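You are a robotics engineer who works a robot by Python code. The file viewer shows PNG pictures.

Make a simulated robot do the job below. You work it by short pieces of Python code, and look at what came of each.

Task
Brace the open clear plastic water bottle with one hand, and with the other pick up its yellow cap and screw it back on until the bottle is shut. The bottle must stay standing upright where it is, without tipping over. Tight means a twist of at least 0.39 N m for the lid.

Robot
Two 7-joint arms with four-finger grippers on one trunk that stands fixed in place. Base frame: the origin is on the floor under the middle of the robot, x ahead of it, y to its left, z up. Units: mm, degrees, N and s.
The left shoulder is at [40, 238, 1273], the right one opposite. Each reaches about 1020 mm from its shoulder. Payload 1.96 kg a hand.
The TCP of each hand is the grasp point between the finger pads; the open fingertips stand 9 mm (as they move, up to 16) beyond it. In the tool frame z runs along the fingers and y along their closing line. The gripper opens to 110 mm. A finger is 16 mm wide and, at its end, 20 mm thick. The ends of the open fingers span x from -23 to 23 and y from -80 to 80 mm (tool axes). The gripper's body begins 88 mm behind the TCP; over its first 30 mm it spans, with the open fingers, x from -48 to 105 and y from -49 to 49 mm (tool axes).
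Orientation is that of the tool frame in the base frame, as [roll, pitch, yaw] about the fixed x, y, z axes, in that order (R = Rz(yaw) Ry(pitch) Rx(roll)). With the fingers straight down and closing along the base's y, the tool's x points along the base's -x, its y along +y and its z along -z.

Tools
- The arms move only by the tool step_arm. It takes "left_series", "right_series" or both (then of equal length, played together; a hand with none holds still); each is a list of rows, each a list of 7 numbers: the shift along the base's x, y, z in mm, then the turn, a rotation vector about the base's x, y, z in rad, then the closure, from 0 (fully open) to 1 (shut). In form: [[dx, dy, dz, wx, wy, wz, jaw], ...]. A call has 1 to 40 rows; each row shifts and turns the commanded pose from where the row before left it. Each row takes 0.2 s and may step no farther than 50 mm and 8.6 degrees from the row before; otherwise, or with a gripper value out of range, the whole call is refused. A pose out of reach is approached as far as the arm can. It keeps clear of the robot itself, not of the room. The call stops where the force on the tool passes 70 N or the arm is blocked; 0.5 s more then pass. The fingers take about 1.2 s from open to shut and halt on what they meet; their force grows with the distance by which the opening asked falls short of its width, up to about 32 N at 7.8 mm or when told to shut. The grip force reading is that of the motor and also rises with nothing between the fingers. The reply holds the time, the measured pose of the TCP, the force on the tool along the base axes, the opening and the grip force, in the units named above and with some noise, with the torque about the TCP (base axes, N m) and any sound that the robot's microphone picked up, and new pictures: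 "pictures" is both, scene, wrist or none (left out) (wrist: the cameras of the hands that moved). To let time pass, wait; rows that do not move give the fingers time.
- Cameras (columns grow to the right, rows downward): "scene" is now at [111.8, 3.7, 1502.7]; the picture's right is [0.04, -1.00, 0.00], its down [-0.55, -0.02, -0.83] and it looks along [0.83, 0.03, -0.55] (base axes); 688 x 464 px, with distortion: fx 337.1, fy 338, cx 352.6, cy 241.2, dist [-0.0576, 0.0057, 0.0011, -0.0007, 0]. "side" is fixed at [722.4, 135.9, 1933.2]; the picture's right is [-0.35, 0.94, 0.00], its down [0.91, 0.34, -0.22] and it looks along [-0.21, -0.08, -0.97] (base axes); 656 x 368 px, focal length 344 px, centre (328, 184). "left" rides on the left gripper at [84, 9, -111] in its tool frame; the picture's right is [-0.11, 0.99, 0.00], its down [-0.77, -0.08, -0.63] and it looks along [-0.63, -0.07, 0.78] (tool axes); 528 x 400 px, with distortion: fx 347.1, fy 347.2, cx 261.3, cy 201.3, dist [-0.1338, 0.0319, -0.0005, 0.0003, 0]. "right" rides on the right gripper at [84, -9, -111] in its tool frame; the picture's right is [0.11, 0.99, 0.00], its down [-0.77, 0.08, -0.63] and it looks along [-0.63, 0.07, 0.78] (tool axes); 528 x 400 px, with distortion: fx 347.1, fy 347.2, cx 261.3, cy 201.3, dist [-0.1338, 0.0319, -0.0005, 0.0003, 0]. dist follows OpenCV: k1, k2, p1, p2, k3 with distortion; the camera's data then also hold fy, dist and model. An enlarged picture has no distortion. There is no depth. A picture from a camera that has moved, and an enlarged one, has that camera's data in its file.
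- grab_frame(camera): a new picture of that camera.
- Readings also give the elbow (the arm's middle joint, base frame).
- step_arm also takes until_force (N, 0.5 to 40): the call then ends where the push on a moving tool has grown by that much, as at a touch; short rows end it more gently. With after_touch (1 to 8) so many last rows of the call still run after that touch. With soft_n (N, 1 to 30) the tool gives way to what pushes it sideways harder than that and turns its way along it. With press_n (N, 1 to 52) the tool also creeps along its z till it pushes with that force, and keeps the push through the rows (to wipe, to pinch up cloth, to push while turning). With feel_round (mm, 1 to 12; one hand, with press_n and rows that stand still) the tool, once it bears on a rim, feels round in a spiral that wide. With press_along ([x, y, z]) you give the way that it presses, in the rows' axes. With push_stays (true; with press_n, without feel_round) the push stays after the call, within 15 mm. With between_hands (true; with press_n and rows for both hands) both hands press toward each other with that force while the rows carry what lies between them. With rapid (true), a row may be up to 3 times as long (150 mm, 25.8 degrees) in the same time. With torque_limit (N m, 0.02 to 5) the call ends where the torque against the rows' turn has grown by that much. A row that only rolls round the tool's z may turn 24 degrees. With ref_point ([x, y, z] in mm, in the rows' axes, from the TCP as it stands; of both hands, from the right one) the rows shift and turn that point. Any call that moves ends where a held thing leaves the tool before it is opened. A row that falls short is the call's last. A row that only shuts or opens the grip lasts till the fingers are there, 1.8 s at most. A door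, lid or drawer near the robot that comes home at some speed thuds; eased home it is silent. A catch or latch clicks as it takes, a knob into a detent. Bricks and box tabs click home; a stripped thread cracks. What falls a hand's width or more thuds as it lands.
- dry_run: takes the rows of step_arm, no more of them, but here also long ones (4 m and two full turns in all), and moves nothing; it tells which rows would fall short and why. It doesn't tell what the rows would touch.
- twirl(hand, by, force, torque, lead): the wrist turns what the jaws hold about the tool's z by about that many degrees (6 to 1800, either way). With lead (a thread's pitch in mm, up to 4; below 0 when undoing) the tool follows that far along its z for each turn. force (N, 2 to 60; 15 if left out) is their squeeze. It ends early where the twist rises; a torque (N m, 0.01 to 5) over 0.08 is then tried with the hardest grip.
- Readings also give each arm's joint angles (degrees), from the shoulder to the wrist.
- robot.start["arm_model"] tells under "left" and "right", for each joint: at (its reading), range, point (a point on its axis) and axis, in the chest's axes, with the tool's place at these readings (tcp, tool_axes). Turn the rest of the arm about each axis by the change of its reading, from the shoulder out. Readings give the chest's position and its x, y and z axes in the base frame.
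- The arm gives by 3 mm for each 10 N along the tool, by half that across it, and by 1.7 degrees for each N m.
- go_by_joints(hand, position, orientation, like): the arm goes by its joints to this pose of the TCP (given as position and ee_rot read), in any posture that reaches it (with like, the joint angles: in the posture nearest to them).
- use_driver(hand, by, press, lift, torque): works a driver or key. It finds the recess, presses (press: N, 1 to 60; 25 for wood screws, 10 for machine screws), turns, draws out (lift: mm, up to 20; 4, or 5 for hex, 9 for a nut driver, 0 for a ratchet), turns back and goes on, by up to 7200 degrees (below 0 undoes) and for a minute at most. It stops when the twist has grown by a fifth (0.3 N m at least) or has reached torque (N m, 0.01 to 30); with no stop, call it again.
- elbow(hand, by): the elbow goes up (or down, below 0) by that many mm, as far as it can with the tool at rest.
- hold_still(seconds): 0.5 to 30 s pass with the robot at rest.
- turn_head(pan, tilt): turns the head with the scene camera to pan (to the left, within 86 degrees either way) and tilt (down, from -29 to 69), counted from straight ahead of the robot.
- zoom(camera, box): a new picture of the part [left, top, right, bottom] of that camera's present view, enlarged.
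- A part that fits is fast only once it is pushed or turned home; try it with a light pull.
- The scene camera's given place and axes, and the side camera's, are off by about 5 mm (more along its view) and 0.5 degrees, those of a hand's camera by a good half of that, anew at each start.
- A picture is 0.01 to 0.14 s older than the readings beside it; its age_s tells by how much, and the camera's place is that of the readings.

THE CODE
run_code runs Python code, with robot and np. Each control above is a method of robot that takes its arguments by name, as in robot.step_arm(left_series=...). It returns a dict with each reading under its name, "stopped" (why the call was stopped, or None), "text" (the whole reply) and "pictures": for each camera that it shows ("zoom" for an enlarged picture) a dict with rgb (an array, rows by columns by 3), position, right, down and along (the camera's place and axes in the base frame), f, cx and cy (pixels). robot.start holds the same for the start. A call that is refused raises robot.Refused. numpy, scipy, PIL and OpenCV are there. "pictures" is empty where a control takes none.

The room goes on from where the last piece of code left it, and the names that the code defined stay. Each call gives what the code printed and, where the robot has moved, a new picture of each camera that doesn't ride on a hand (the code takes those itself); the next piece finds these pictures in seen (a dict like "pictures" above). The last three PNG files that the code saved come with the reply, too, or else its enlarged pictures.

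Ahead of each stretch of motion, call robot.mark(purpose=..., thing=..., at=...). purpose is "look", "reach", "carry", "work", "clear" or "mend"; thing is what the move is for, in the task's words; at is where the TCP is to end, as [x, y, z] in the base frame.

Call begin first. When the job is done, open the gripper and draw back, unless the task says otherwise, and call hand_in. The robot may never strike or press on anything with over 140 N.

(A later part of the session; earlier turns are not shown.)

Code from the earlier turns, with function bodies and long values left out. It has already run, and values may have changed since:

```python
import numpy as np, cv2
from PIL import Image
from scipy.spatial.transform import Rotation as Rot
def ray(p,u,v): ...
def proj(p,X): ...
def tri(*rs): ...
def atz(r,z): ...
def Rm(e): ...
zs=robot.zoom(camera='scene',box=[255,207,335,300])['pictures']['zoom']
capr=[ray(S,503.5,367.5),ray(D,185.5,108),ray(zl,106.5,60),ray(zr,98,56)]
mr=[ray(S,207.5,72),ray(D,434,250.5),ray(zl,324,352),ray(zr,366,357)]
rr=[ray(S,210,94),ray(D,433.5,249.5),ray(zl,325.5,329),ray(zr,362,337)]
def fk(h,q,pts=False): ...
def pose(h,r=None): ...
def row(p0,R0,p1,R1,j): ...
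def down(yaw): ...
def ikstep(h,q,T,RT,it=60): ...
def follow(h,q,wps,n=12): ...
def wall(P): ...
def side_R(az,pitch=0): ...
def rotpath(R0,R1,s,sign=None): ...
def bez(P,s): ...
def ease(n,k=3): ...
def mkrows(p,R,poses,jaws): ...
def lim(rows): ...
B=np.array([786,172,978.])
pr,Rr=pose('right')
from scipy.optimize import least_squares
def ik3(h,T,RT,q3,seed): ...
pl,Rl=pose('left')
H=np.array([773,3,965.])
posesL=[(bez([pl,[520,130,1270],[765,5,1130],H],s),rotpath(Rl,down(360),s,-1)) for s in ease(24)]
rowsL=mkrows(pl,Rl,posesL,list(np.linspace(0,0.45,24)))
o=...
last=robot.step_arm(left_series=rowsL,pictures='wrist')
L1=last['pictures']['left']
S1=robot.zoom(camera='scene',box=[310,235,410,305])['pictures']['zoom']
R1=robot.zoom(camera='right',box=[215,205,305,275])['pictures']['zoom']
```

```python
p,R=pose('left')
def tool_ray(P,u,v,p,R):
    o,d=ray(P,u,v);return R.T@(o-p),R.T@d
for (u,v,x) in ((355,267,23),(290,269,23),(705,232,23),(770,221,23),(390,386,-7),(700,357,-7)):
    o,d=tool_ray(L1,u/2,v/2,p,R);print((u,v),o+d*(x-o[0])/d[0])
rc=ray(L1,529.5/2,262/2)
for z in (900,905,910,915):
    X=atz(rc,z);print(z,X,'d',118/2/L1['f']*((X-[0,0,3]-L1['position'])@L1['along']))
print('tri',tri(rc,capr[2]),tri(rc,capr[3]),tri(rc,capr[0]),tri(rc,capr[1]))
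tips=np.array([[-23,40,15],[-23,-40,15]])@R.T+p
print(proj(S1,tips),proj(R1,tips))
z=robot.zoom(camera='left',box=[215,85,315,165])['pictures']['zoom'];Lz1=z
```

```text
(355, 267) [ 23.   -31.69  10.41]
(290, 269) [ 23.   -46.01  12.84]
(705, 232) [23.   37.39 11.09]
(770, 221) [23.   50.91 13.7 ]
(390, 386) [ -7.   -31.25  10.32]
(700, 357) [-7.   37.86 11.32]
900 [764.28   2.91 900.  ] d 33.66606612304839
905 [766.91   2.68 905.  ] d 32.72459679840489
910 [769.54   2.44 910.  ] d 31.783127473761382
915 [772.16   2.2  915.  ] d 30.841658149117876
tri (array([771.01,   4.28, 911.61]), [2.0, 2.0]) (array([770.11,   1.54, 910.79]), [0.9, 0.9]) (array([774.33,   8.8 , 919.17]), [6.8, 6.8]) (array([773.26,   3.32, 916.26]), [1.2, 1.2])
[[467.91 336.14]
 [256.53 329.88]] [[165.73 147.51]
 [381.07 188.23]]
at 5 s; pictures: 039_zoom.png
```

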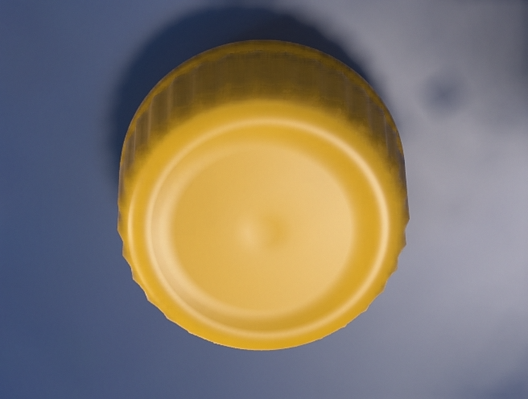

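```python
a=ray(S1,331.5+27,349+29.5);b=ray(R1,254+15,131-3.6)
o,d=ray(Lz1,264,230);c=(o+np.array([0,3,0]),d)
print(tri(a,b),tri(a,c),tri(b,c),tri(a,b,c))
X=tri(a,b,c)[0]
def circ(C,r,n=72):
    t=np.linspace(0,2*np.pi,n);return np.array(C)+r*np.stack([np.cos(t),np.sin(t),0*t],1)
for h in (13,15,17):
    top=proj(S1,circ(X,15));bot=proj(S1,circ(X-[0,0,h],16))
    t2=proj(Lz1,circ(X,15));b2=proj(Lz1,circ(X-[0,0,h],16))
    print(h,'scene',bot[:,1].max()-top[:,1].min(),np.ptp(bot[:,0]),'(75,80)','left',t2[:,1].max()-b2[:,1].min(),np.ptp(proj(Lz1,circ(X-[0,0,2],16))[:,0]),'(311,292)')
print(X,proj(Lz1,X-[0,3,0]))
```

```text
(array([760.88,   4.41, 916.64]), [0.1, 0.1]) (array([769.27,   4.84, 909.03]), [0.4, 0.4]) (array([768.71,   5.88, 908.15]), [0.6, 0.6]) (array([768.87,   5.35, 908.75]), [1.1, 1.2, 0.2])
13 scene 77.72944775842797 80.14912398781996 (75,80) left 303.7988962759939 288.11434707196594 (311,292)
15 scene 81.47378151164219 80.049103499527 (75,80) left 310.84365794903533 288.11434707196594 (311,292)
17 scene 85.20865011695417 79.9493323370977 (75,80) left 317.77322972936895 288.11434707196594 (311,292)
[768.87   5.35 908.75] [[263.63 232.31]]
at 5 s; pictures: none, as the robot has not moved
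```

```python
robot.mark(purpose='reach',thing='yellow cap',at=[769,5.4,914])
p,R=pose('left')
G=np.array([769,5.4,914.])
poses=[(p+(G-p)*s,rotpath(R,down(360),s)) for s in ease(6,2)]
last=robot.step_arm(left_series=mkrows(p,R,poses,list(np.linspace(.47,.6,6))),until_force=6,pictures='wrist')
print(last['text'])
L2=last['pictures']['left'];r2=last
Image.fromarray(L2['rgb']).resize((1056,800),Image.LANCZOS).save('left.png')
S2=robot.zoom(camera='scene',box=[310,235,410,305])['pictures']['zoom'];Image.fromarray(S2['rgb']).save('s.png')
R2=robot.zoom(camera='right',box=[215,205,305,275])['pictures']['zoom'];Image.fromarray(R2['rgb']).save('r.png')
```

```text
time_s: 8.2
left_position: [771.3, 6.4, 916.0]
left_ee_rot: [-179.9, -0.2, 0.2]
left_ft_force: [0.2, 0.5, 0.2]
left_moment: [-0.02, -0.04, -0.02]
left_gripper_width: 45.3
left_finger_force: 3.1
left_joint angles: [77.3, -4.4, -79.1, 30.4, -138.6, 102.4, 2.8]
left_elbow: [466.5, 171.8, 1181.5]
right_position: [351.4, -101.0, 1343.0]
right_ee_rot: [180.0, 0.1, -171.5]
right_ft_force: [-0.6, -0.1, -0.4]
right_moment: [0.0, 0.04, 0.01]
right_gripper_width: 109.9
right_finger_force: 0.1
right_joint angles: [111.2, 26.8, -61.3, 121.1, -107.0, 141.7, -137.4]
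right_elbow: [414.6, -412.3, 1436.0]
left joints allow a turn about the tool's z of: [180.0, -170.0]
chest position: [0.1, 0.5, 1273.3]
chest axes: [[1.0, 0.0, 0.0], [0.0, 1.0, 0.0], [0.0, 0.0, 1.0]]
head pan, tilt: [2.3, 33.4]
stopped in row 6 (left hand): the force on the tool changed by as much as was asked; the commanded pose now lies on the row's line, as far along as the tool got
at 8 s; pictures: scene, side, left.png, s.png, r.png
```

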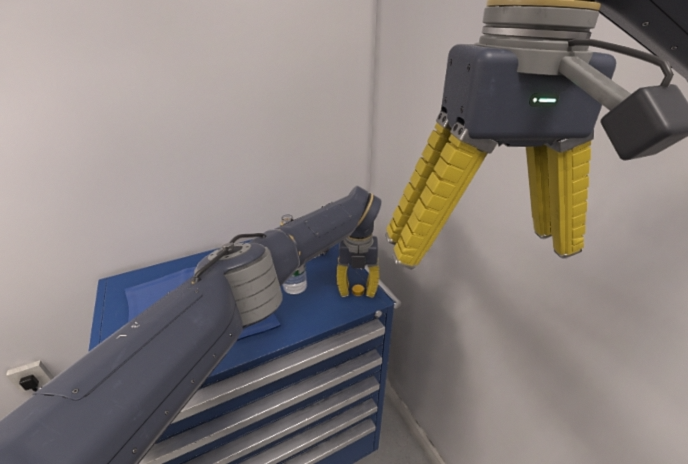

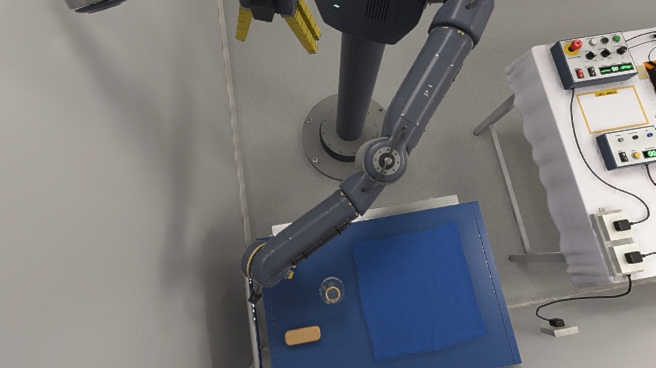

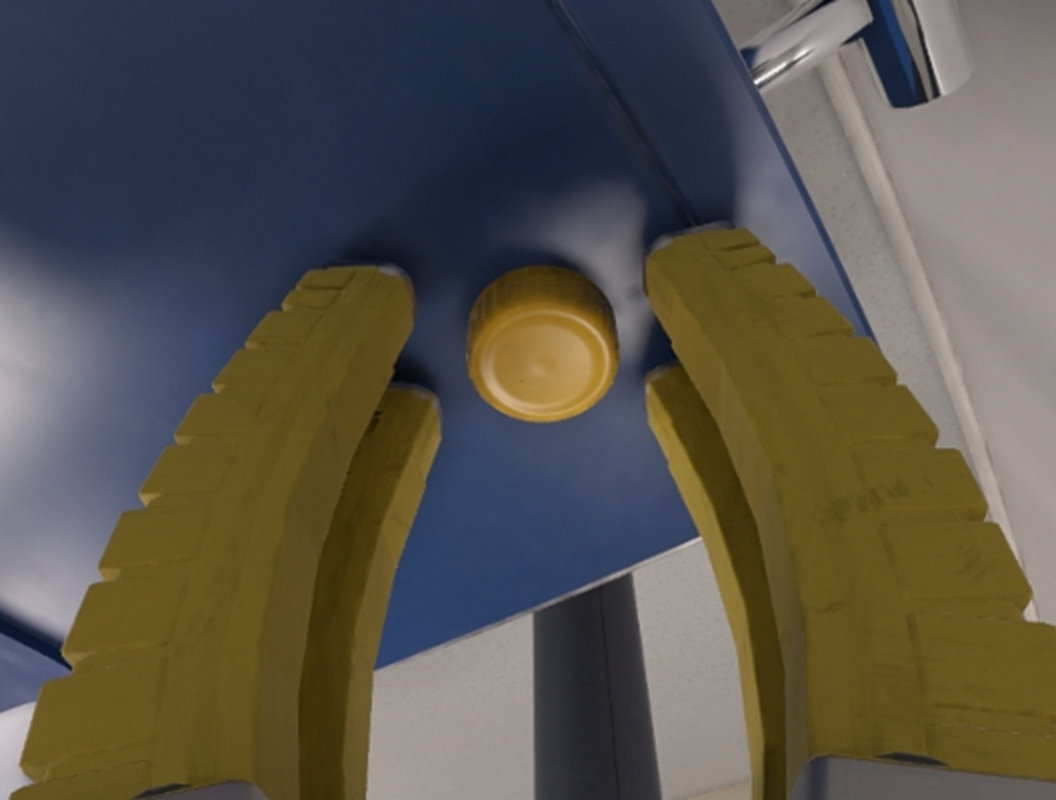

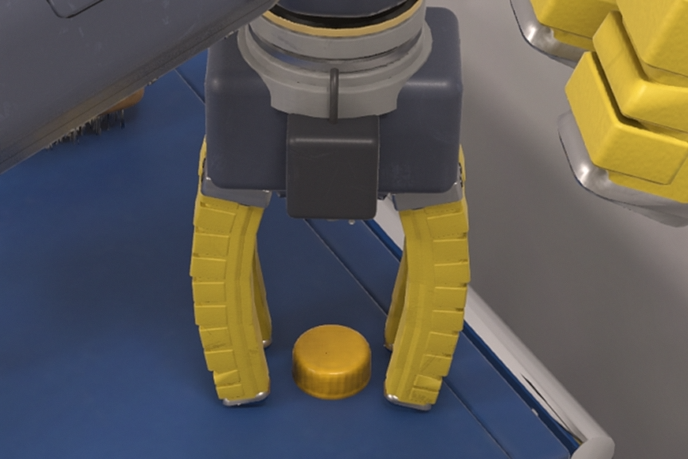

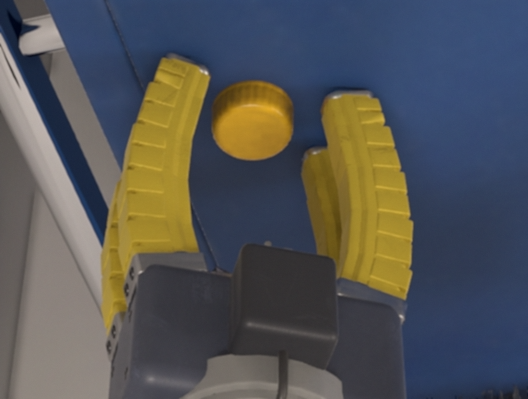

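```python
Lz2=robot.zoom(camera='left',box=[180,105,360,240])['pictures']['zoom']
p,R=pose('left')
o2,d2=ray(L2,543/2,367/2);c2=(o2+np.array([0,3,0]),d2)
print(tri(c,c2), atz(c2,913),atz(c,913),atz(c2,910),atz(c,910))
for (u,v,x) in ((385,265,23),(310,269,23),(668,235,23),(728,222,23),(425,386,-7),(662,365,-7)):
    o,d=tool_ray(L2,u/2,v/2,p,R);print((u,v),o+d*(x-o[0])/d[0])
S2z=robot.zoom(camera='scene',box=[330,268,388,308])['pictures']['zoom']
```

```text
(array([772.85,   4.47, 915.79]), [0.5, 0.5]) [770.88   4.08 913.  ] [771.36   5.1  913.  ] [768.71   4.2  910.  ] [769.78   5.24 910.  ]
(385, 265) [ 23.   -23.14   8.54]
(310, 269) [ 23.   -38.78  10.36]
(668, 235) [23.   31.39  9.97]
(728, 222) [23.   43.73 13.53]
(425, 386) [ -7.   -21.01   8.66]
(662, 365) [-7.   30.6   9.14]
at 8 s; pictures: 044_zoom.png, 045_zoom.png
```

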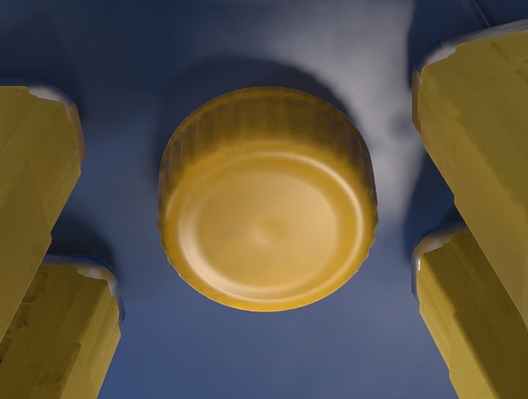

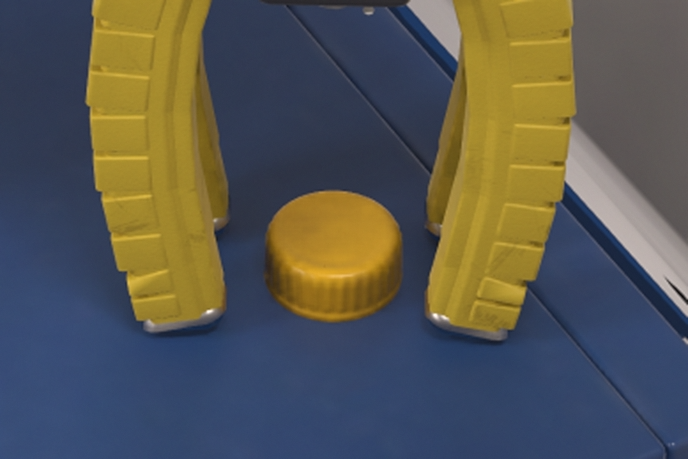

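```python
robot.mark(purpose='reach',thing='yellow cap',at=[771,5,917])
last=robot.step_arm(left_series=[[0.5,-1.0,0.8,0,0,0,.68],[0,0,0,0,0,0,.75],[0,0,0,0,0,0,.82],[0,0,0,0,0,0,.82]],pictures='wrist')
def show(r,hs=('left',)):
    for h in hs:
        print(h,'p',r[h+'_position'],'rot',r[h+'_ee_rot'],'F',r[h+'_ft_force'],'M',r[h+'_moment'],'w',r[h+'_gripper_width'],'g',r[h+'_finger_force'],'q',r[h+'_joint angles'],'el',r[h+'_elbow'])
    print('t',r['time_s'],'stopped',r['stopped'])
    for l in r['text'].split('\n'):
        if not l.startswith(('left_','right_','chest','head','time_s')) or 'mean' in l:print('  |',l)
show(last);r3=last
Lz3=robot.zoom(camera='left',box=[180,105,360,240])['pictures']['zoom']
S3z=robot.zoom(camera='scene',box=[330,268,388,308])['pictures']['zoom']
```

```text
left p [769.9, 5.6, 915.9] rot [-180.0, -0.2, 0.3] F [0.2, 0.8, 0.6] M [0.0, -0.01, 0.02] w 28.4 g 4.4 q [77.4, -4.6, -79.1, 30.0, -138.5, 102.3, 2.7] el [468.4, 170.0, 1183.3]
t 9.0 stopped stopped in row 2 (left hand): the held thing left the tool; the commanded pose is now the measured one
  | left joints allow a turn about the tool's z of: [180.0, -170.0]
  | stopped in row 2 (left hand): the held thing left the tool; the commanded pose is now the measured one
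at 9 s; pictures: scene, side, 047_zoom.png, 048_zoom.png
```

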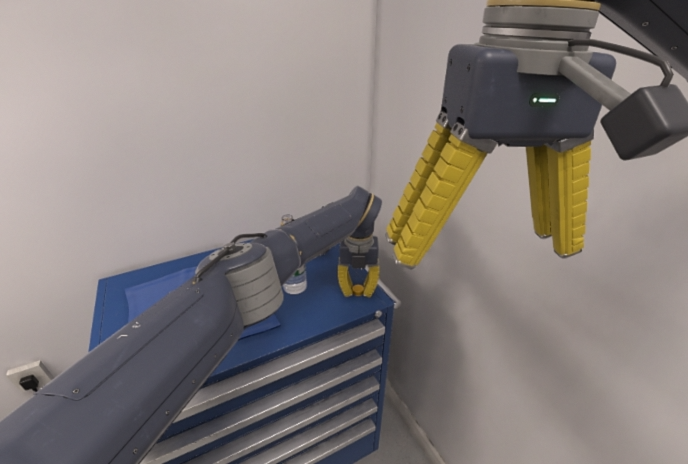

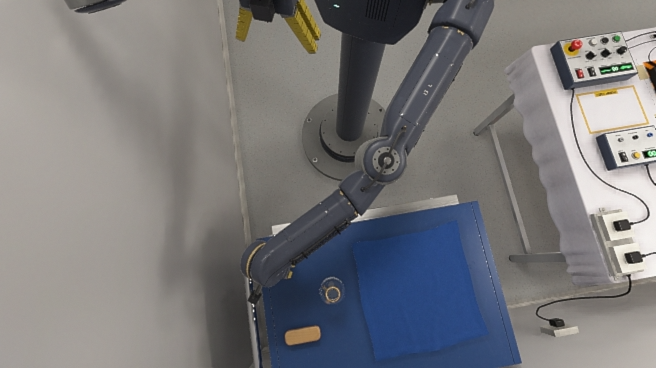

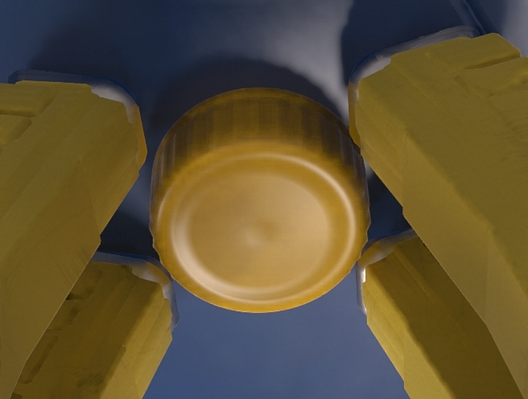

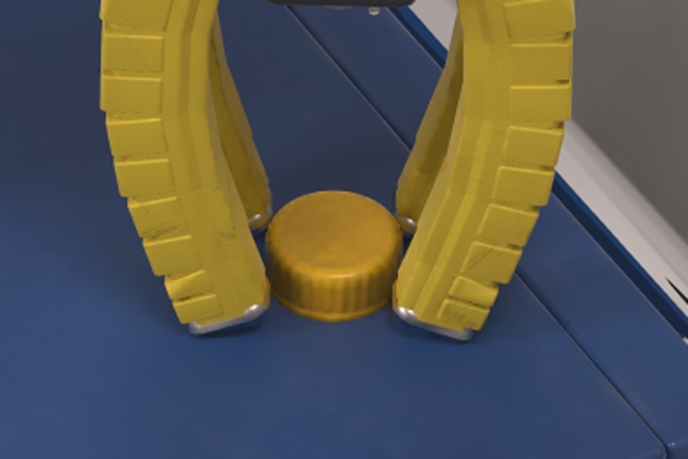

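```python
last=robot.step_arm(left_series=[[0,0,0,0,0,0,.82],[0,0,0,0,0,0,.9]],pictures='wrist')
show(last);r3=last
Lz3=robot.zoom(camera='left',box=[180,105,360,240])['pictures']['zoom']
S3z=robot.zoom(camera='scene',box=[330,268,388,308])['pictures']['zoom']
R3=robot.zoom(camera='right',box=[230,205,290,250])['pictures']['zoom']
```

```text
left p [770.1, 5.5, 916.4] rot [-180.0, -0.3, 0.3] F [-0.7, 0.1, 2.0] M [-0.01, -0.01, 0.0] w 18.0 g 26.3 q [77.4, -4.6, -79.1, 30.1, -138.5, 102.3, 2.8] el [468.4, 170.0, 1183.3]
t 10.2 stopped None
  | left_mean force: [-0.11, 0.36, 0.72]
  | right_mean force: [0.01, -0.08, 0.38]
  | left joints allow a turn about the tool's z of: [180.0, -170.0]
at 10 s; pictures: scene, side, 051_zoom.png, 052_zoom.png, 053_zoom.png
```

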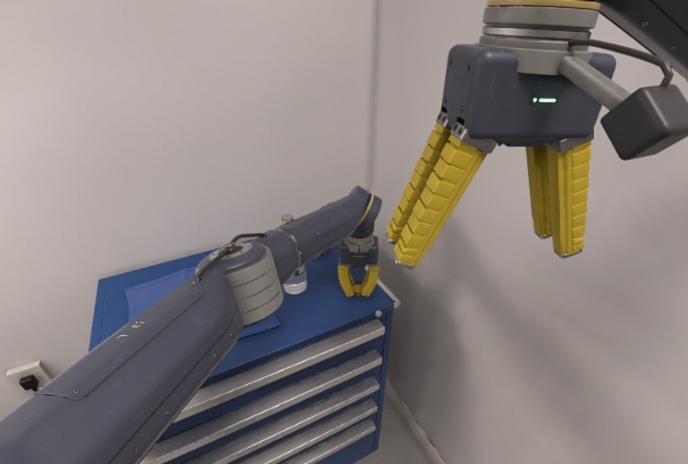

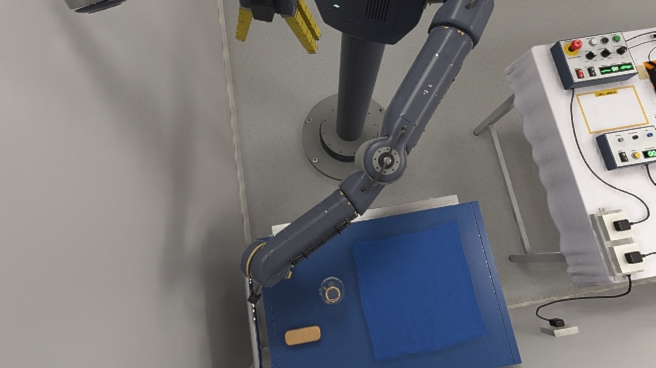

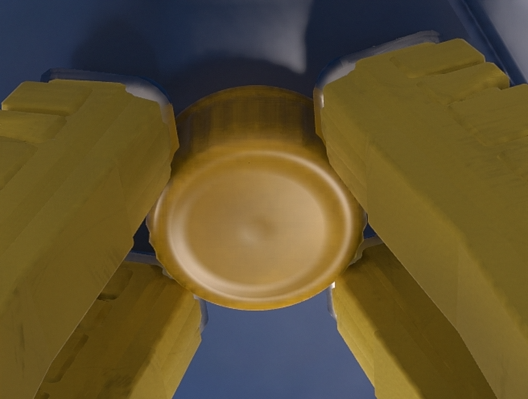

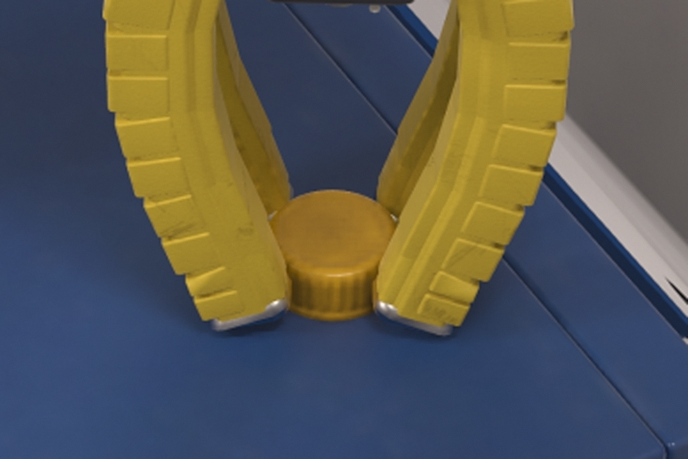

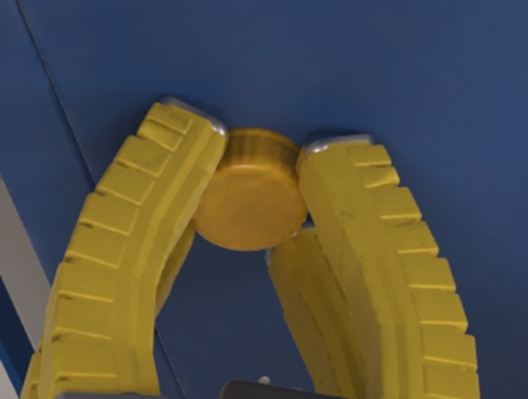

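```python
CAP0=np.array([770.3,5.2,913.5])
def corr(rc_,rm_):
    o,d=rc_;t=(CAP0-o)/np.linalg.norm(CAP0-o)
    return o,Rot.from_rotvec(np.cross(d,t)).apply(rm_[1])
M0,res=tri(*[corr(a,b) for a,b in zip(capr,mr)]);print('mouth',M0,res,'ring',tri(*[corr(a,b) for a,b in zip(capr,rr)]))
for nm,(u,v) in (('label top',(327,266)),('label bot',(333,343)),('base',(346,429))):
    o,d=corr(capr[0],ray(zs,u,v));t=(np.linalg.norm((M0-o)[:2])-33)/np.linalg.norm(d[:2]);print(nm,o+d*t)
def segd(a,b,c,d):
    s=np.linspace(0,1,15)[:,None];A=a+(b-a)*s;C=c+(d-c)*s
    return np.linalg.norm(A[:,None]-C[None],axis=2).min()
def caps(h,q):
    p,R,P=fk(h,q,True)
    return [(P[1],P[3],55),(P[3],P[5],50),(P[5],p-R[:,2]*110,62),(p-R[:,2]*125,p-R[:,2]*125+R[:,0]*95,35),(p-R[:,2]*88+R[:,1]*40,p+R[:,1]*(65 if h=='right' else 20),28),(p-R[:,2]*88-R[:,1]*40,p-R[:,1]*(65 if h=='right' else 20),28)]
pl,Rl=pose('left');pr,Rr=pose('right')
N=36;AZ=60;RB=side_R(AZ)
B=np.array([M0[0],M0[1],992.]);pre=B-RB[:,2]*85
HM=M0+[0,0,52]
sL=np.r_[ease(18),np.ones(N-18)];sY=np.r_[np.zeros(2),ease(24),np.ones(N-26)]
posesL=[(bez([pl,pl+[0,0,190],[772,10,1200],[778,110,1195],HM],s),rotpath(Rl,down(520),t,-1)) for s,t in zip(sL,sY)]
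W0=pr-Rr[:,2]*228;W1=pre-RB[:,2]*228
sR=np.r_[np.zeros(7),ease(N-7)]
posesR=[]
for s in sR:
    Rs=rotpath(Rr,RB,s**1.15,1);W=bez([W0,[440,-20,1380],[540,-70,1020],W1],s);posesR.append((W+Rs[:,2]*228,Rs))
rowsL=mkrows(pl,Rl,posesL,.9);rowsR=mkrows(pr,Rr,posesR,0)
print(lim(rowsL),lim(rowsR),robot.dry_run(left_series=rowsL+[[0,0,0,0,0,0,.9]],right_series=rowsR+[list(RB[:,2]*97)+[0,0,0,0]])['text'])
oL=follow('left',last['left_joint angles'],posesL,2);oR=follow('right',last['right_joint angles'],posesR,2)
bot=(np.array([M0[0],M0[1],900]),M0-[0,0,20])
for i in range(1,N,2):
    cl=caps('left',oL[i][0]);cr=caps('right',oR[i][0])
    print(i,'arms',round(min(segd(a,b,c,d)-r-s for a,b,r in cl for c,d,s in cr)),'wall',round(wall(cr[0][1])),'botL',round(min(segd(a,b,*bot)-r-33 for a,b,r in cl)),'botR',round(min(segd(a,b,*bot)-r-33 for a,b,r in cr)),'zmin',round(min(b[2]-r for a,b,r in cr[2:])),posesR[i][0].round(0),oR[i][0].round(0))
```

```text
mouth [ 782.17  172.51 1114.37] [0.2, 0.8, 1.6, 1.2] ring (array([ 782.63,  172.63, 1100.49]), [0.4, 0.6, 1.3, 0.7])
label top [ 749.69  166.36 1012.93]
label bot [749.31 167.81 964.65]
base [749.66 166.45 906.17]
(np.float64(40.734425950722), np.float64(7.259103700048617)) (np.float64(32.026870003062896), np.float64(6.625334502025903)) every row is in reach
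1 arms 183 wall 106 botL 66 botR 486 zmin 1315 [ 351. -101. 1343.] [ 111.   27.  -61.  121. -107.  142. -137.]
3 arms 178 wall 106 botL 68 botR 486 zmin 1315 [ 351. -101. 1343.] [ 111.   27.  -61.  121. -107.  142. -137.]
5 arms 174 wall 106 botL 75 botR 486 zmin 1315 [ 351. -101. 1343.] [ 111.   27.  -61.  121. -107.  142. -137.]
7 arms 170 wall 106 botL 72 botR 477 zmin 1307 [ 356.  -96. 1336.] [ 110.   26.  -61.  122. -108.  141. -136.]
9 arms 150 wall 109 botL 68 botR 427 zmin 1266 [ 380.  -70. 1299.] [ 104.   25.  -61.  123. -113.  136. -127.]
11 arms 145 wall 111 botL 57 botR 367 zmin 1214 [ 411.  -39. 1252.] [  97.   23.  -62.  124. -121.  131. -117.]
13 arms 158 wall 113 botL 41 botR 308 zmin 1160 [ 443.  -10. 1205.] [  90.   22.  -63.  124. -130.  125. -108.]
15 arms 174 wall 118 botL 21 botR 253 zmin 1106 [ 476.   15. 1159.] [  82.   21.  -63.  123. -139.  119. -100.]
17 arms 176 wall 127 botL 14 botR 202 zmin 1056 [ 508.   38. 1115.] [  73.   21.  -62.  121. -147.  113.  -93.]
19 arms 150 wall 144 botL 14 botR 158 zmin 1010 [ 540.   57. 1074.] [  64.   20.  -59.  118. -153.  105.  -87.]
21 arms 130 wall 168 botL 14 botR 121 zmin 970 [ 572.   73. 1039.] [  55.   18.  -55.  114. -157.   97.  -82.]
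23 arms 121 wall 201 botL 14 botR 90 zmin 939 [ 602.   86. 1009.] [  47.   15.  -49.  108. -159.   87.  -78.]
25 arms 121 wall 239 botL 14 botR 64 zmin 918 [631.  96. 986.] [  40.   11.  -42.  103. -157.   78.  -76.]
27 arms 127 wall 277 botL 14 botR 46 zmin 908 [659. 102. 971.] [  35.    7.  -35.   96. -152.   69.  -75.]
29 arms 134 wall 309 botL 14 botR 37 zmin 909 [685. 105. 965.] [  32.    3.  -29.   90. -144.   62.  -75.]
31 arms 141 wall 334 botL 14 botR 36 zmin 922 [708. 105. 968.] [  31.   -1.  -22.   84. -134.   57.  -77.]
33 arms 142 wall 352 botL 14 botR 42 zmin 927 [730. 102. 981.] [  31.   -4.  -17.   78. -124.   55.  -79.]
35 arms 140 wall 359 botL 14 botR 46 zmin 930 [740.  99. 992.] [  32.   -6.  -14.   76. -119.   55.  -80.]
at 10 s; pictures: scene, side
```

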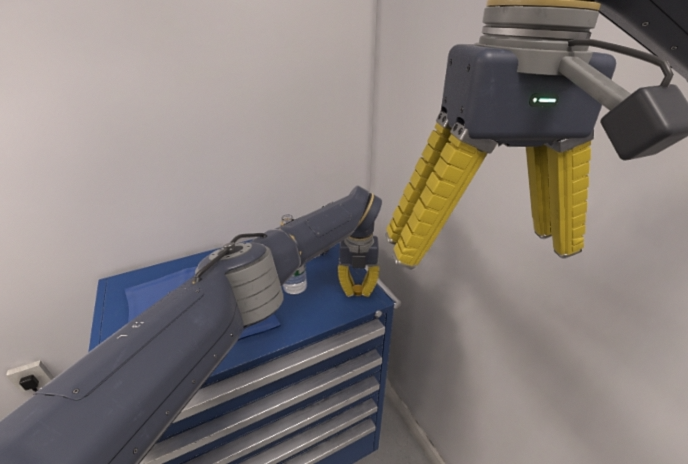

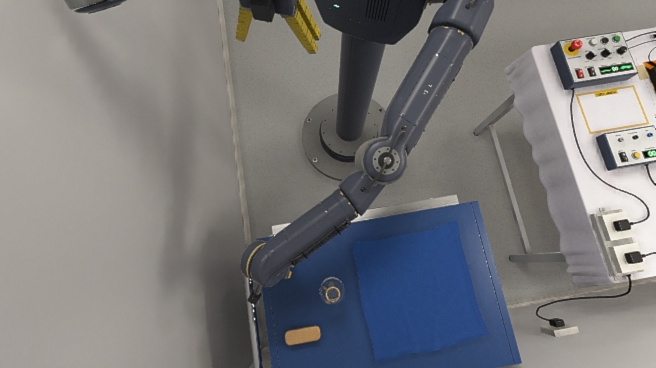

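```python
posesR=[]
for s in sR:
    Rs=rotpath(Rr,RB,s**1.2,1);W=bez([W0,[445,-20,1370],[560,-80,1115],W1],s);posesR.append((W+Rs[:,2]*228,Rs))
rowsR=mkrows(pr,Rr,posesR,0)
print(lim(rowsL),lim(rowsR),robot.dry_run(left_series=rowsL+[[0,0,0,0,0,0,.9]],right_series=rowsR+[list(RB[:,2]*97)+[0,0,0,0]])['text'])
oR=follow('right',last['right_joint angles'],posesR,2)
for i in range(7,N,2):
    cl=caps('left',oL[i][0]);cr=caps('right',oR[i][0])
    print(i,'arms',round(min(segd(a,b,c,d)-r-s for a,b,r in cl for c,d,s in cr)),'wall',round(wall(cr[0][1])),'botR',round(min(segd(a,b,*bot)-r-33 for a,b,r in cr)),'zmin',round(min(b[2]-r for a,b,r in cr[2:])),posesR[i][0].round(0),oR[i][0].round(0))
```

```text
(np.float64(40.734425950722), np.float64(7.259103700048617)) (np.float64(31.085063135105543), np.float64(6.893578364364507)) every row is in reach
7 arms 170 wall 106 botR 477 zmin 1307 [ 356.  -96. 1336.] [ 110.   27.  -61.  122. -108.  141. -136.]
9 arms 152 wall 108 botR 428 zmin 1266 [ 380.  -72. 1298.] [ 105.   25.  -62.  123. -113.  137. -129.]
11 arms 148 wall 110 botR 369 zmin 1216 [ 412.  -42. 1254.] [  98.   23.  -63.  123. -121.  131. -119.]
13 arms 161 wall 112 botR 311 zmin 1167 [ 445.  -15. 1211.] [  91.   22.  -63.  123. -129.  126. -111.]
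15 arms 172 wall 116 botR 256 zmin 1119 [ 479.    9. 1170.] [  83.   22.  -63.  122. -137.  120. -103.]
17 arms 176 wall 123 botR 205 zmin 1075 [ 513.   31. 1132.] [  76.   21.  -62.  120. -144.  114.  -96.]
19 arms 142 wall 137 botR 158 zmin 1035 [ 547.   50. 1098.] [  67.   20.  -59.  117. -150.  107.  -90.]
21 arms 114 wall 158 botR 118 zmin 1000 [ 579.   66. 1069.] [  59.   18.  -54.  113. -154.   99.  -84.]
23 arms 97 wall 188 botR 86 zmin 973 [ 611.   79. 1043.] [  51.   15.  -49.  108. -156.   91.  -80.]
25 arms 91 wall 224 botR 61 zmin 954 [ 640.   89. 1022.] [  44.   12.  -42.  103. -156.   82.  -76.]
27 arms 94 wall 263 botR 44 zmin 943 [ 667.   97. 1007.] [  39.    7.  -35.   98. -153.   74.  -74.]
29 arms 105 wall 299 botR 37 zmin 939 [692. 101. 996.] [  35.    3.  -28.   92. -146.   66.  -74.]
31 arms 120 wall 331 botR 38 zmin 944 [714. 102. 991.] [  33.   -1.  -21.   85. -137.   60.  -76.]
33 arms 134 wall 355 botR 43 zmin 936 [732. 101. 990.] [  32.   -5.  -15.   79. -126.   57.  -79.]
35 arms 140 wall 365 botR 46 zmin 930 [740.  99. 992.] [  32.   -7.  -12.   76. -121.   57.  -81.]
at 10 s; pictures: scene, side
```

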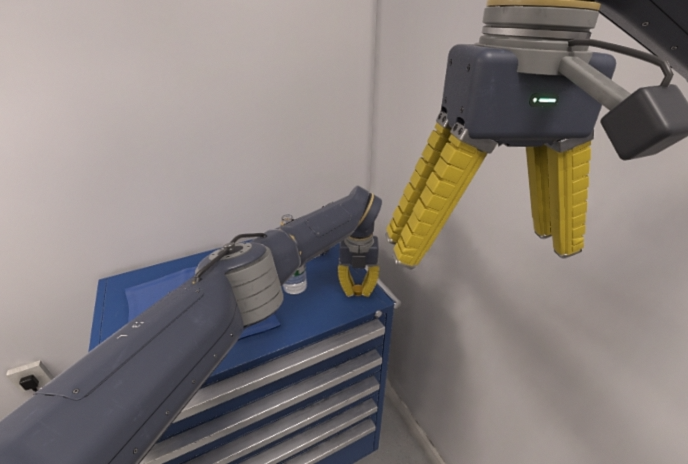

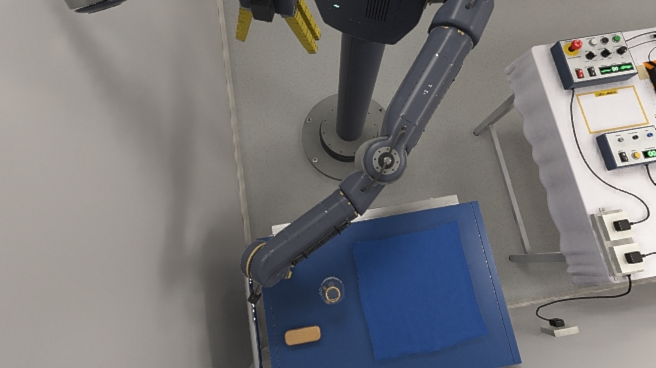

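```python
robot.mark(purpose='carry',thing='yellow cap',at=[float(x) for x in HM])
last=robot.step_arm(left_series=rowsL,right_series=rowsR,pictures='wrist')
show(last,('left','right'));r4=last
L4=last['pictures']['left'];R4=last['pictures']['right']
Image.fromarray(L4['rgb']).resize((1056,800),Image.LANCZOS).save('left.png')
Image.fromarray(R4['rgb']).resize((1056,800),Image.LANCZOS).save('right.png')
S4=robot.zoom(camera='scene',box=[230,170,370,305])['pictures']['zoom'];Image.fromarray(S4['rgb']).save('s.png')
```

```text
left p [782.1, 171.9, 1165.6] rot [180.0, 0.1, 159.9] F [-0.1, -0.5, -0.4] M [-0.01, -0.02, 0.01] w 18.0 g 20.4 q [95.2, 13.7, -77.8, 43.9, -142.8, 129.1, 143.6] el [474.0, 312.1, 1321.4]
right p [738.8, 97.4, 993.6] rot [179.0, -89.8, 61.4] F [-0.9, -0.1, -0.2] M [-0.01, -0.02, -0.01] w 109.9 g 0.0 q [32.6, -4.0, -16.3, 75.7, -117.1, 53.2, -78.2] el [304.9, -197.6, 920.7]
t 17.9 stopped None
  | left joints allow a turn about the tool's z of: [320.0, -30.0]
  | right joints allow a turn about the tool's z of: [80.0, -100.0]
at 18 s; pictures: scene, side, left.png, right.png, s.png
```

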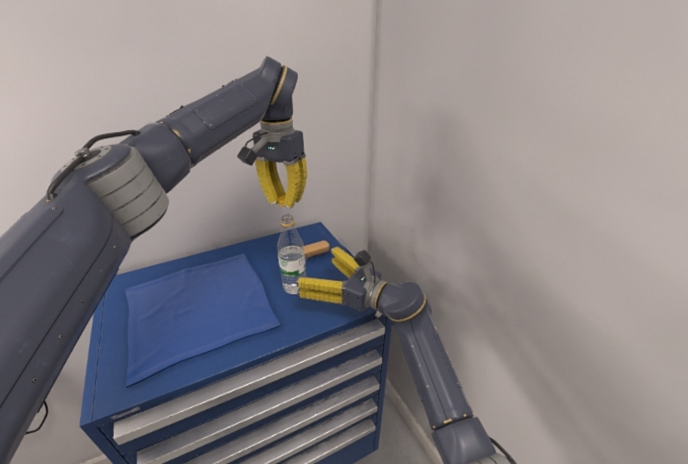

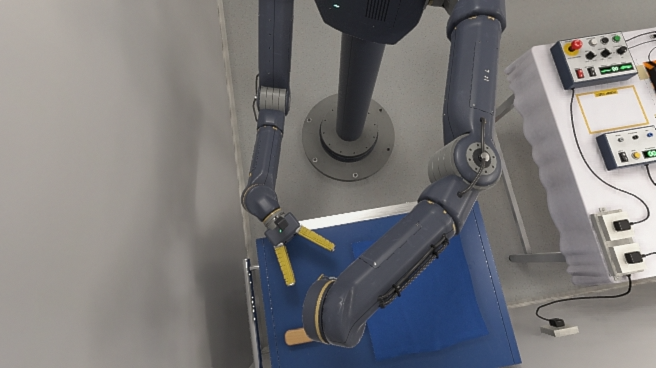

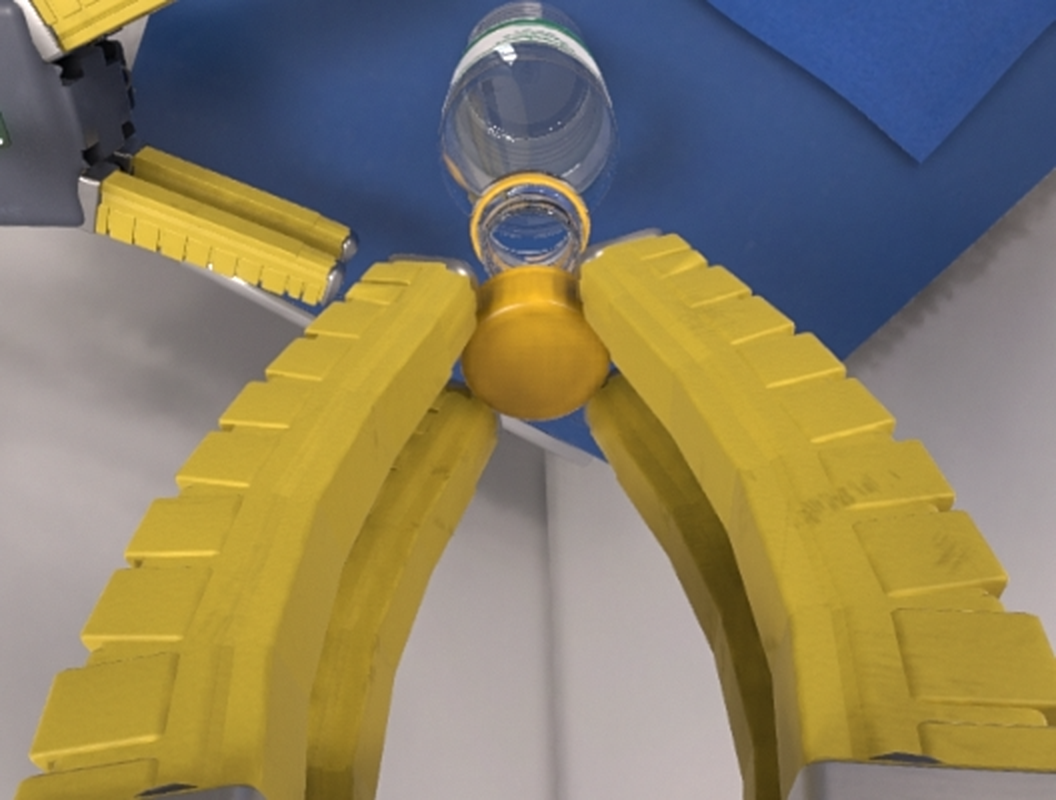

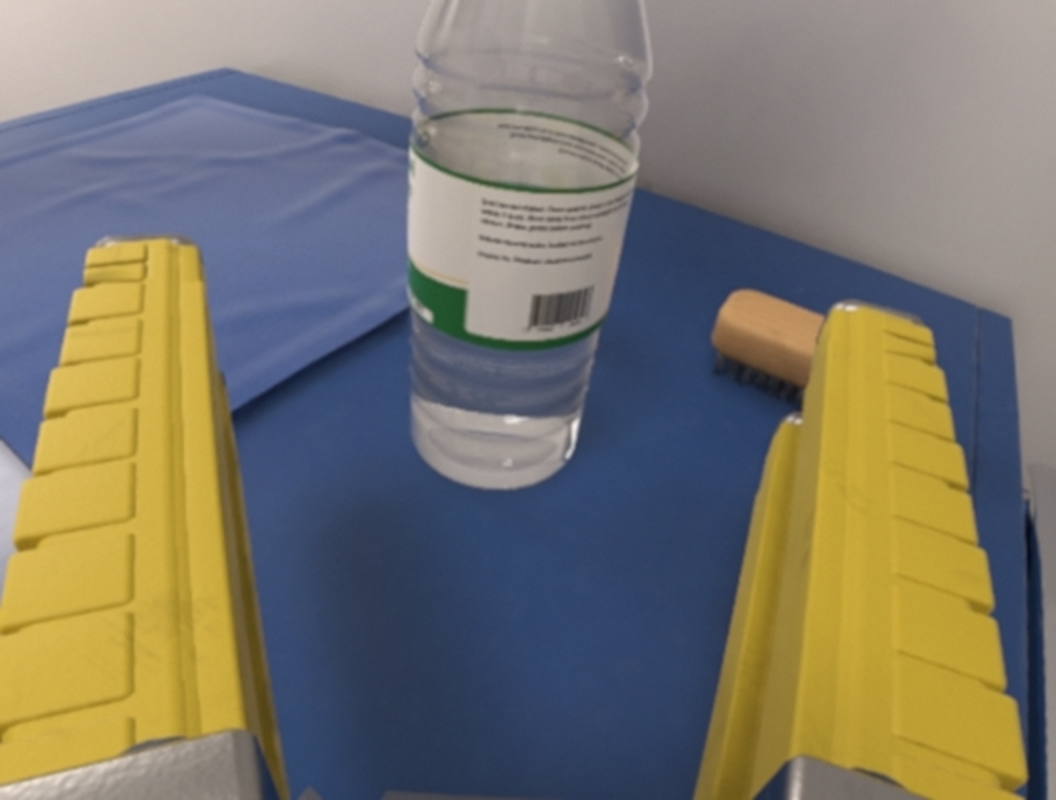

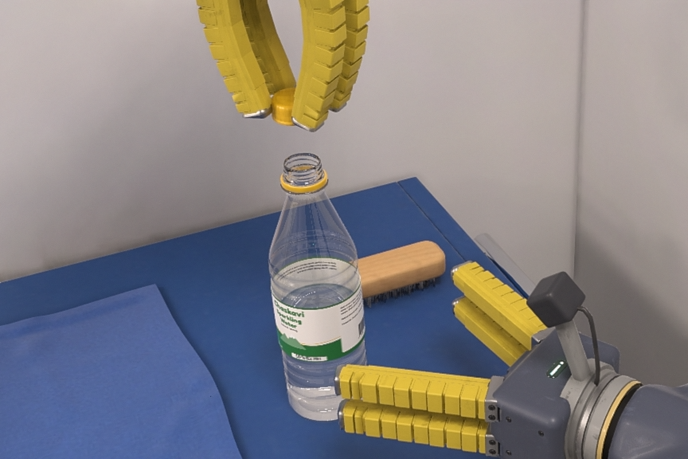

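```python
p,R=pose('right')
f=[]
for (u,v,x) in ((195,240,23),(835,303,23),(100,238,23),(922,318,23),(248,733,23),(795,758,23)):
    o,d=tool_ray(R4,u/2,v/2,p,R);f.append(o+d*(x-o[0])/d[0])
f=np.array(f);print(f,(f[0::2]+f[1::2])/2)
for (a,b) in (((408,150),(639,165)),((408,280),(609,300)),((411,420),(580,435))):
    o,d1=tool_ray(R4,a[0]/2,a[1]/2,p,R);_,d2=tool_ray(R4,b[0]/2,b[1]/2,p,R)
    a1,a2=np.arctan2(d1[1],d1[2]),np.arctan2(d2[1],d2[2]);Bt=R.T@(B-p);L=Bt[2]-o[2]
    print('y',o[1]+L*np.tan((a1+a2)/2),'d',2*L*np.sin((a2-a1)/2),'expected',Bt)
print('base front',atz(ray(R4,495/2,490/2),902),atz(ray(R4,495/2,490/2),902)+R[:,2]*30)
Lz4=robot.zoom(camera='left',box=[180,75,360,215])['pictures']['zoom']
Sz4=robot.zoom(camera='scene',box=[255,188,320,232])['pictures']['zoom']
```

```text
[[ 23.   -63.29   4.8 ]
 [ 23.    58.16   3.72]
 [ 23.   -80.85   3.08]
 [ 23.    76.29   1.85]
 [ 23.   -26.8  -83.32]
 [ 23.    22.32 -83.43]] [[ 23.    -2.57   4.26]
 [ 23.    -2.28   2.46]
 [ 23.    -2.24 -83.38]]
y -1.4274530515777437 d 65.50504346233981 expected [-1.3   0.61 86.73]
y -1.426581135149335 d 64.4092318683231 expected [-1.3   0.61 86.73]
y -0.7676075480390079 d 62.87411242711868 expected [-1.3   0.61 86.73]
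base front [767.31 147.32 902.  ] [782.13 173.4  901.9 ]
at 18 s; pictures: 062_zoom.png, 063_zoom.png
```

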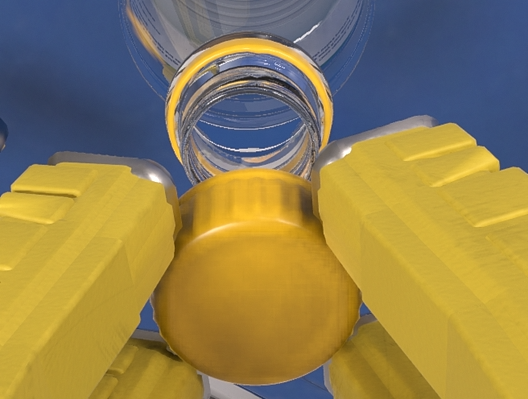

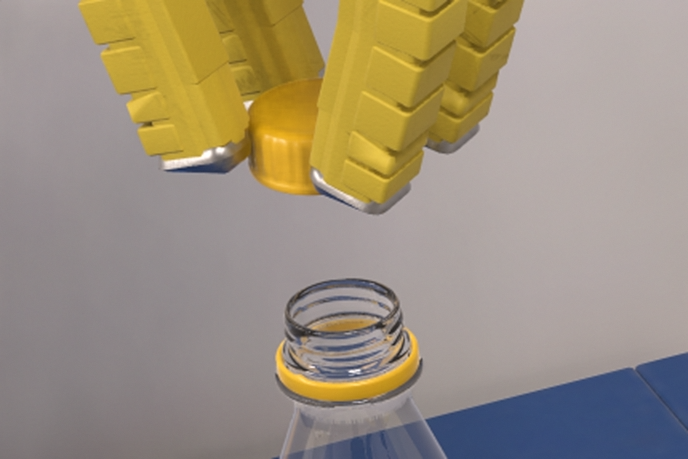

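```python
BG=B+RB[:,2]*10
robot.mark(purpose='reach',thing='clear plastic water bottle',at=[float(x) for x in BG])
e=np.diff(np.r_[0,ease(8,3)])
rows=[list(RB[:,2]*95*k+RB[:,1]*0.4*k)+[0,0,0,j] for k,j in zip(e,[0,0,0.03,0.06,0.1,0.15,0.22,0.3])]
last=robot.step_arm(right_series=rows,pictures='wrist')
show(last,('right',));r5=last
R5=last['pictures']['right'];L5=robot.grab_frame(camera='left')['pictures']['left']
Image.fromarray(R5['rgb']).resize((1056,800),Image.LANCZOS).save('right.png')
Image.fromarray(robot.zoom(camera='left',box=[150,0,380,175])['pictures']['zoom']['rgb']).save('left.png')
S5=robot.zoom(camera='scene',box=[230,170,370,305])['pictures']['zoom'];Image.fromarray(S5['rgb']).save('s.png')
```

```text
right p [787.5, 182.0, 992.0] rot [5.2, -89.6, -125.0] F [0.6, -0.3, -0.2] M [-0.02, -0.01, -0.03] w 78.0 g 2.3 q [41.6, -13.0, -14.4, 55.2, -111.6, 48.2, -90.3] el [347.8, -129.1, 973.5]
t 19.8 stopped None
  | right joints allow a turn about the tool's z of: [40.0, -80.0]
at 20 s; pictures: scene, side, right.png, left.png, s.png
```

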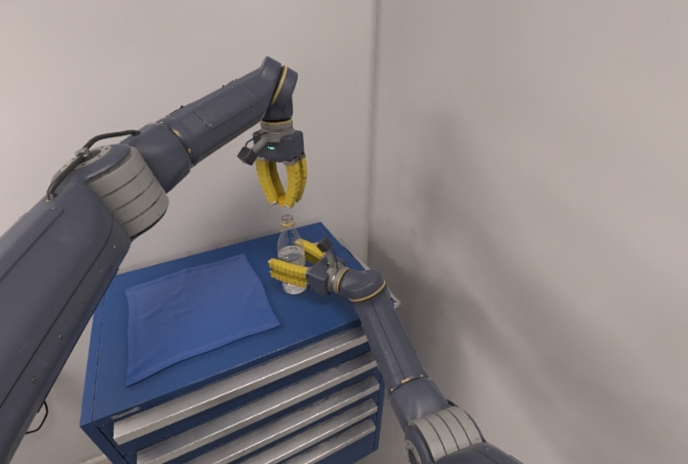

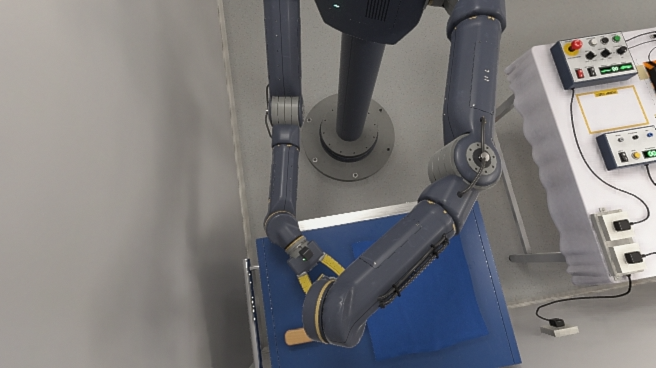

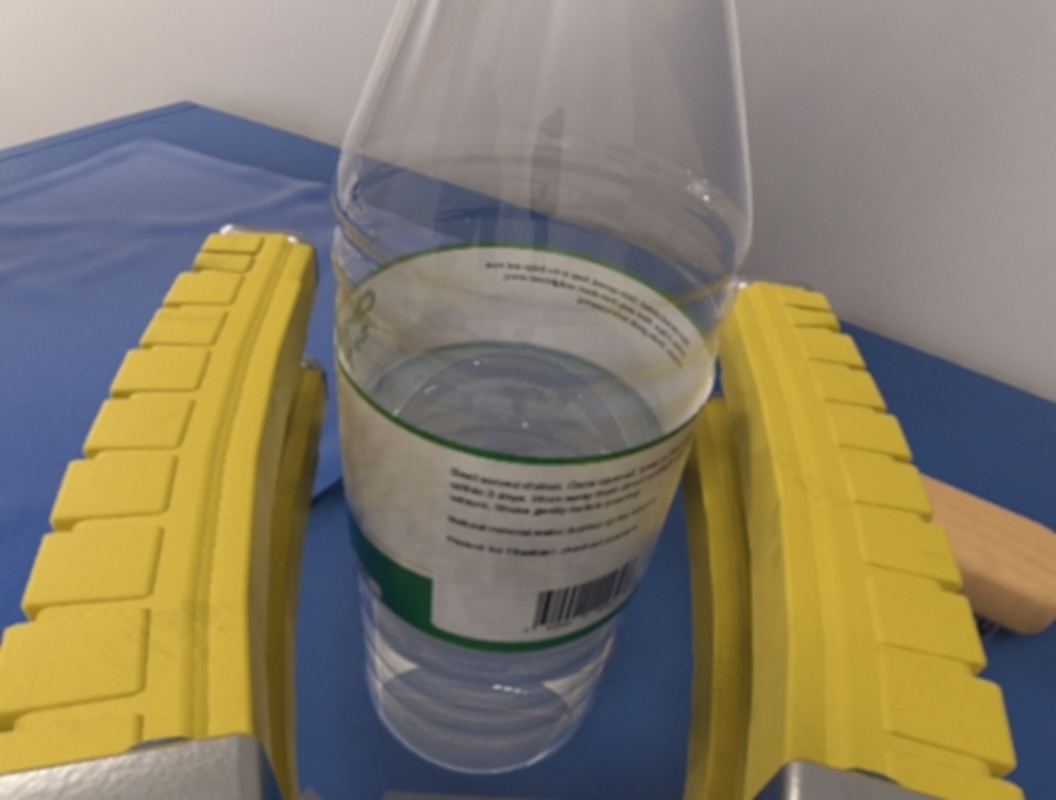

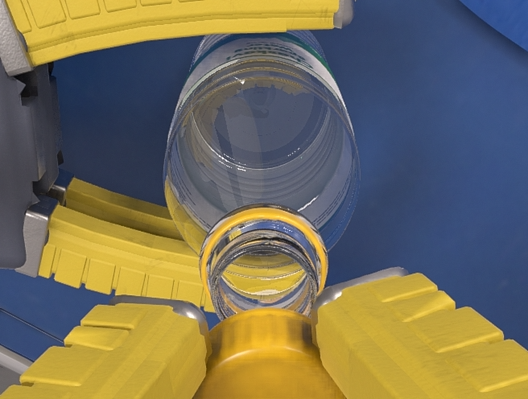

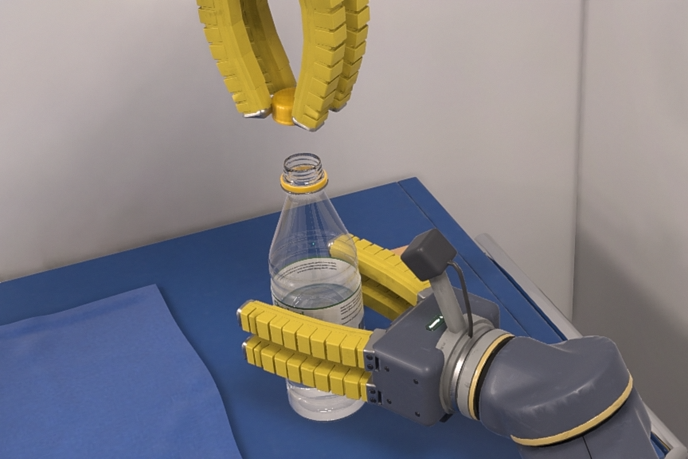

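```python
p,R=pose('right')
ys=[]
for (a,b) in (((336,355),(713,388)),((352,545),(640,575))):
    o,d1=tool_ray(R5,a[0]/2,a[1]/2,p,R);_,d2=tool_ray(R5,b[0]/2,b[1]/2,p,R)
    a1,a2=np.arctan2(d1[1],d1[2]),np.arctan2(d2[1],d2[2]);Bt=R.T@(B-p);L=Bt[2]-o[2]
    ys.append(o[1]+L*np.tan((a1+a2)/2)+2.4);print('y',ys[-1],'d',2*L*np.sin((a2-a1)/2),Bt)
dy=float(np.mean(ys));assert abs(dy)<3
robot.mark(purpose='reach',thing='clear plastic water bottle',at=[float(x) for x in BG])
last=robot.step_arm(right_series=[list(RB[:,1]*dy)+[0,0,0,.34],[0,0,0,0,0,0,.38],[0,0,0,0,0,0,.42],[0,0,0,0,0,0,.47],[0,0,0,0,0,0,.47],[0,0,0,0,0,0,.47]],pictures='wrist')
show(last,('right','left'));r6=last
Image.fromarray(last['pictures']['right']['rgb']).resize((1056,800),Image.LANCZOS).save('right.png')
Lz6=robot.zoom(camera='left',box=[180,75,360,215])['pictures']['zoom'];Image.fromarray(Lz6['rgb']).save('left.png')
Sz6=robot.zoom(camera='scene',box=[255,188,320,232])['pictures']['zoom'];Image.fromarray(Sz6['rgb']).save('s.png')
```

```text
y 2.0160919883289803 d 64.84779761441148 [  0.08   0.09 -10.89]
y 1.5028619652141013 d 63.599582678226724 [  0.08   0.09 -10.89]
right p [787.7, 180.3, 992.8] rot [8.3, -89.5, -128.2] F [-1.1, 0.6, -0.9] M [0.01, -0.02, 0.0] w 59.4 g 5.6 q [41.8, -13.0, -14.4, 55.0, -111.4, 48.2, -90.4] el [351.2, -130.5, 973.6]
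left p [782.2, 171.8, 1165.5] rot [180.0, 0.1, 159.9] F [-0.2, 0.0, 1.3] M [0.0, 0.02, 0.03] w 18.0 g 20.6 q [95.2, 13.7, -77.8, 43.9, -142.8, 129.1, 143.6] el [474.0, 312.1, 1321.4]
t 21.7 stopped None
  | left_mean force: [0.12, 0.02, -0.1]
  | right_mean force: [-0.2, 0.44, 0.31]
  | right joints allow a turn about the tool's z of: [50.0, -80.0]
at 22 s; pictures: scene, side, right.png, left.png, s.png
```

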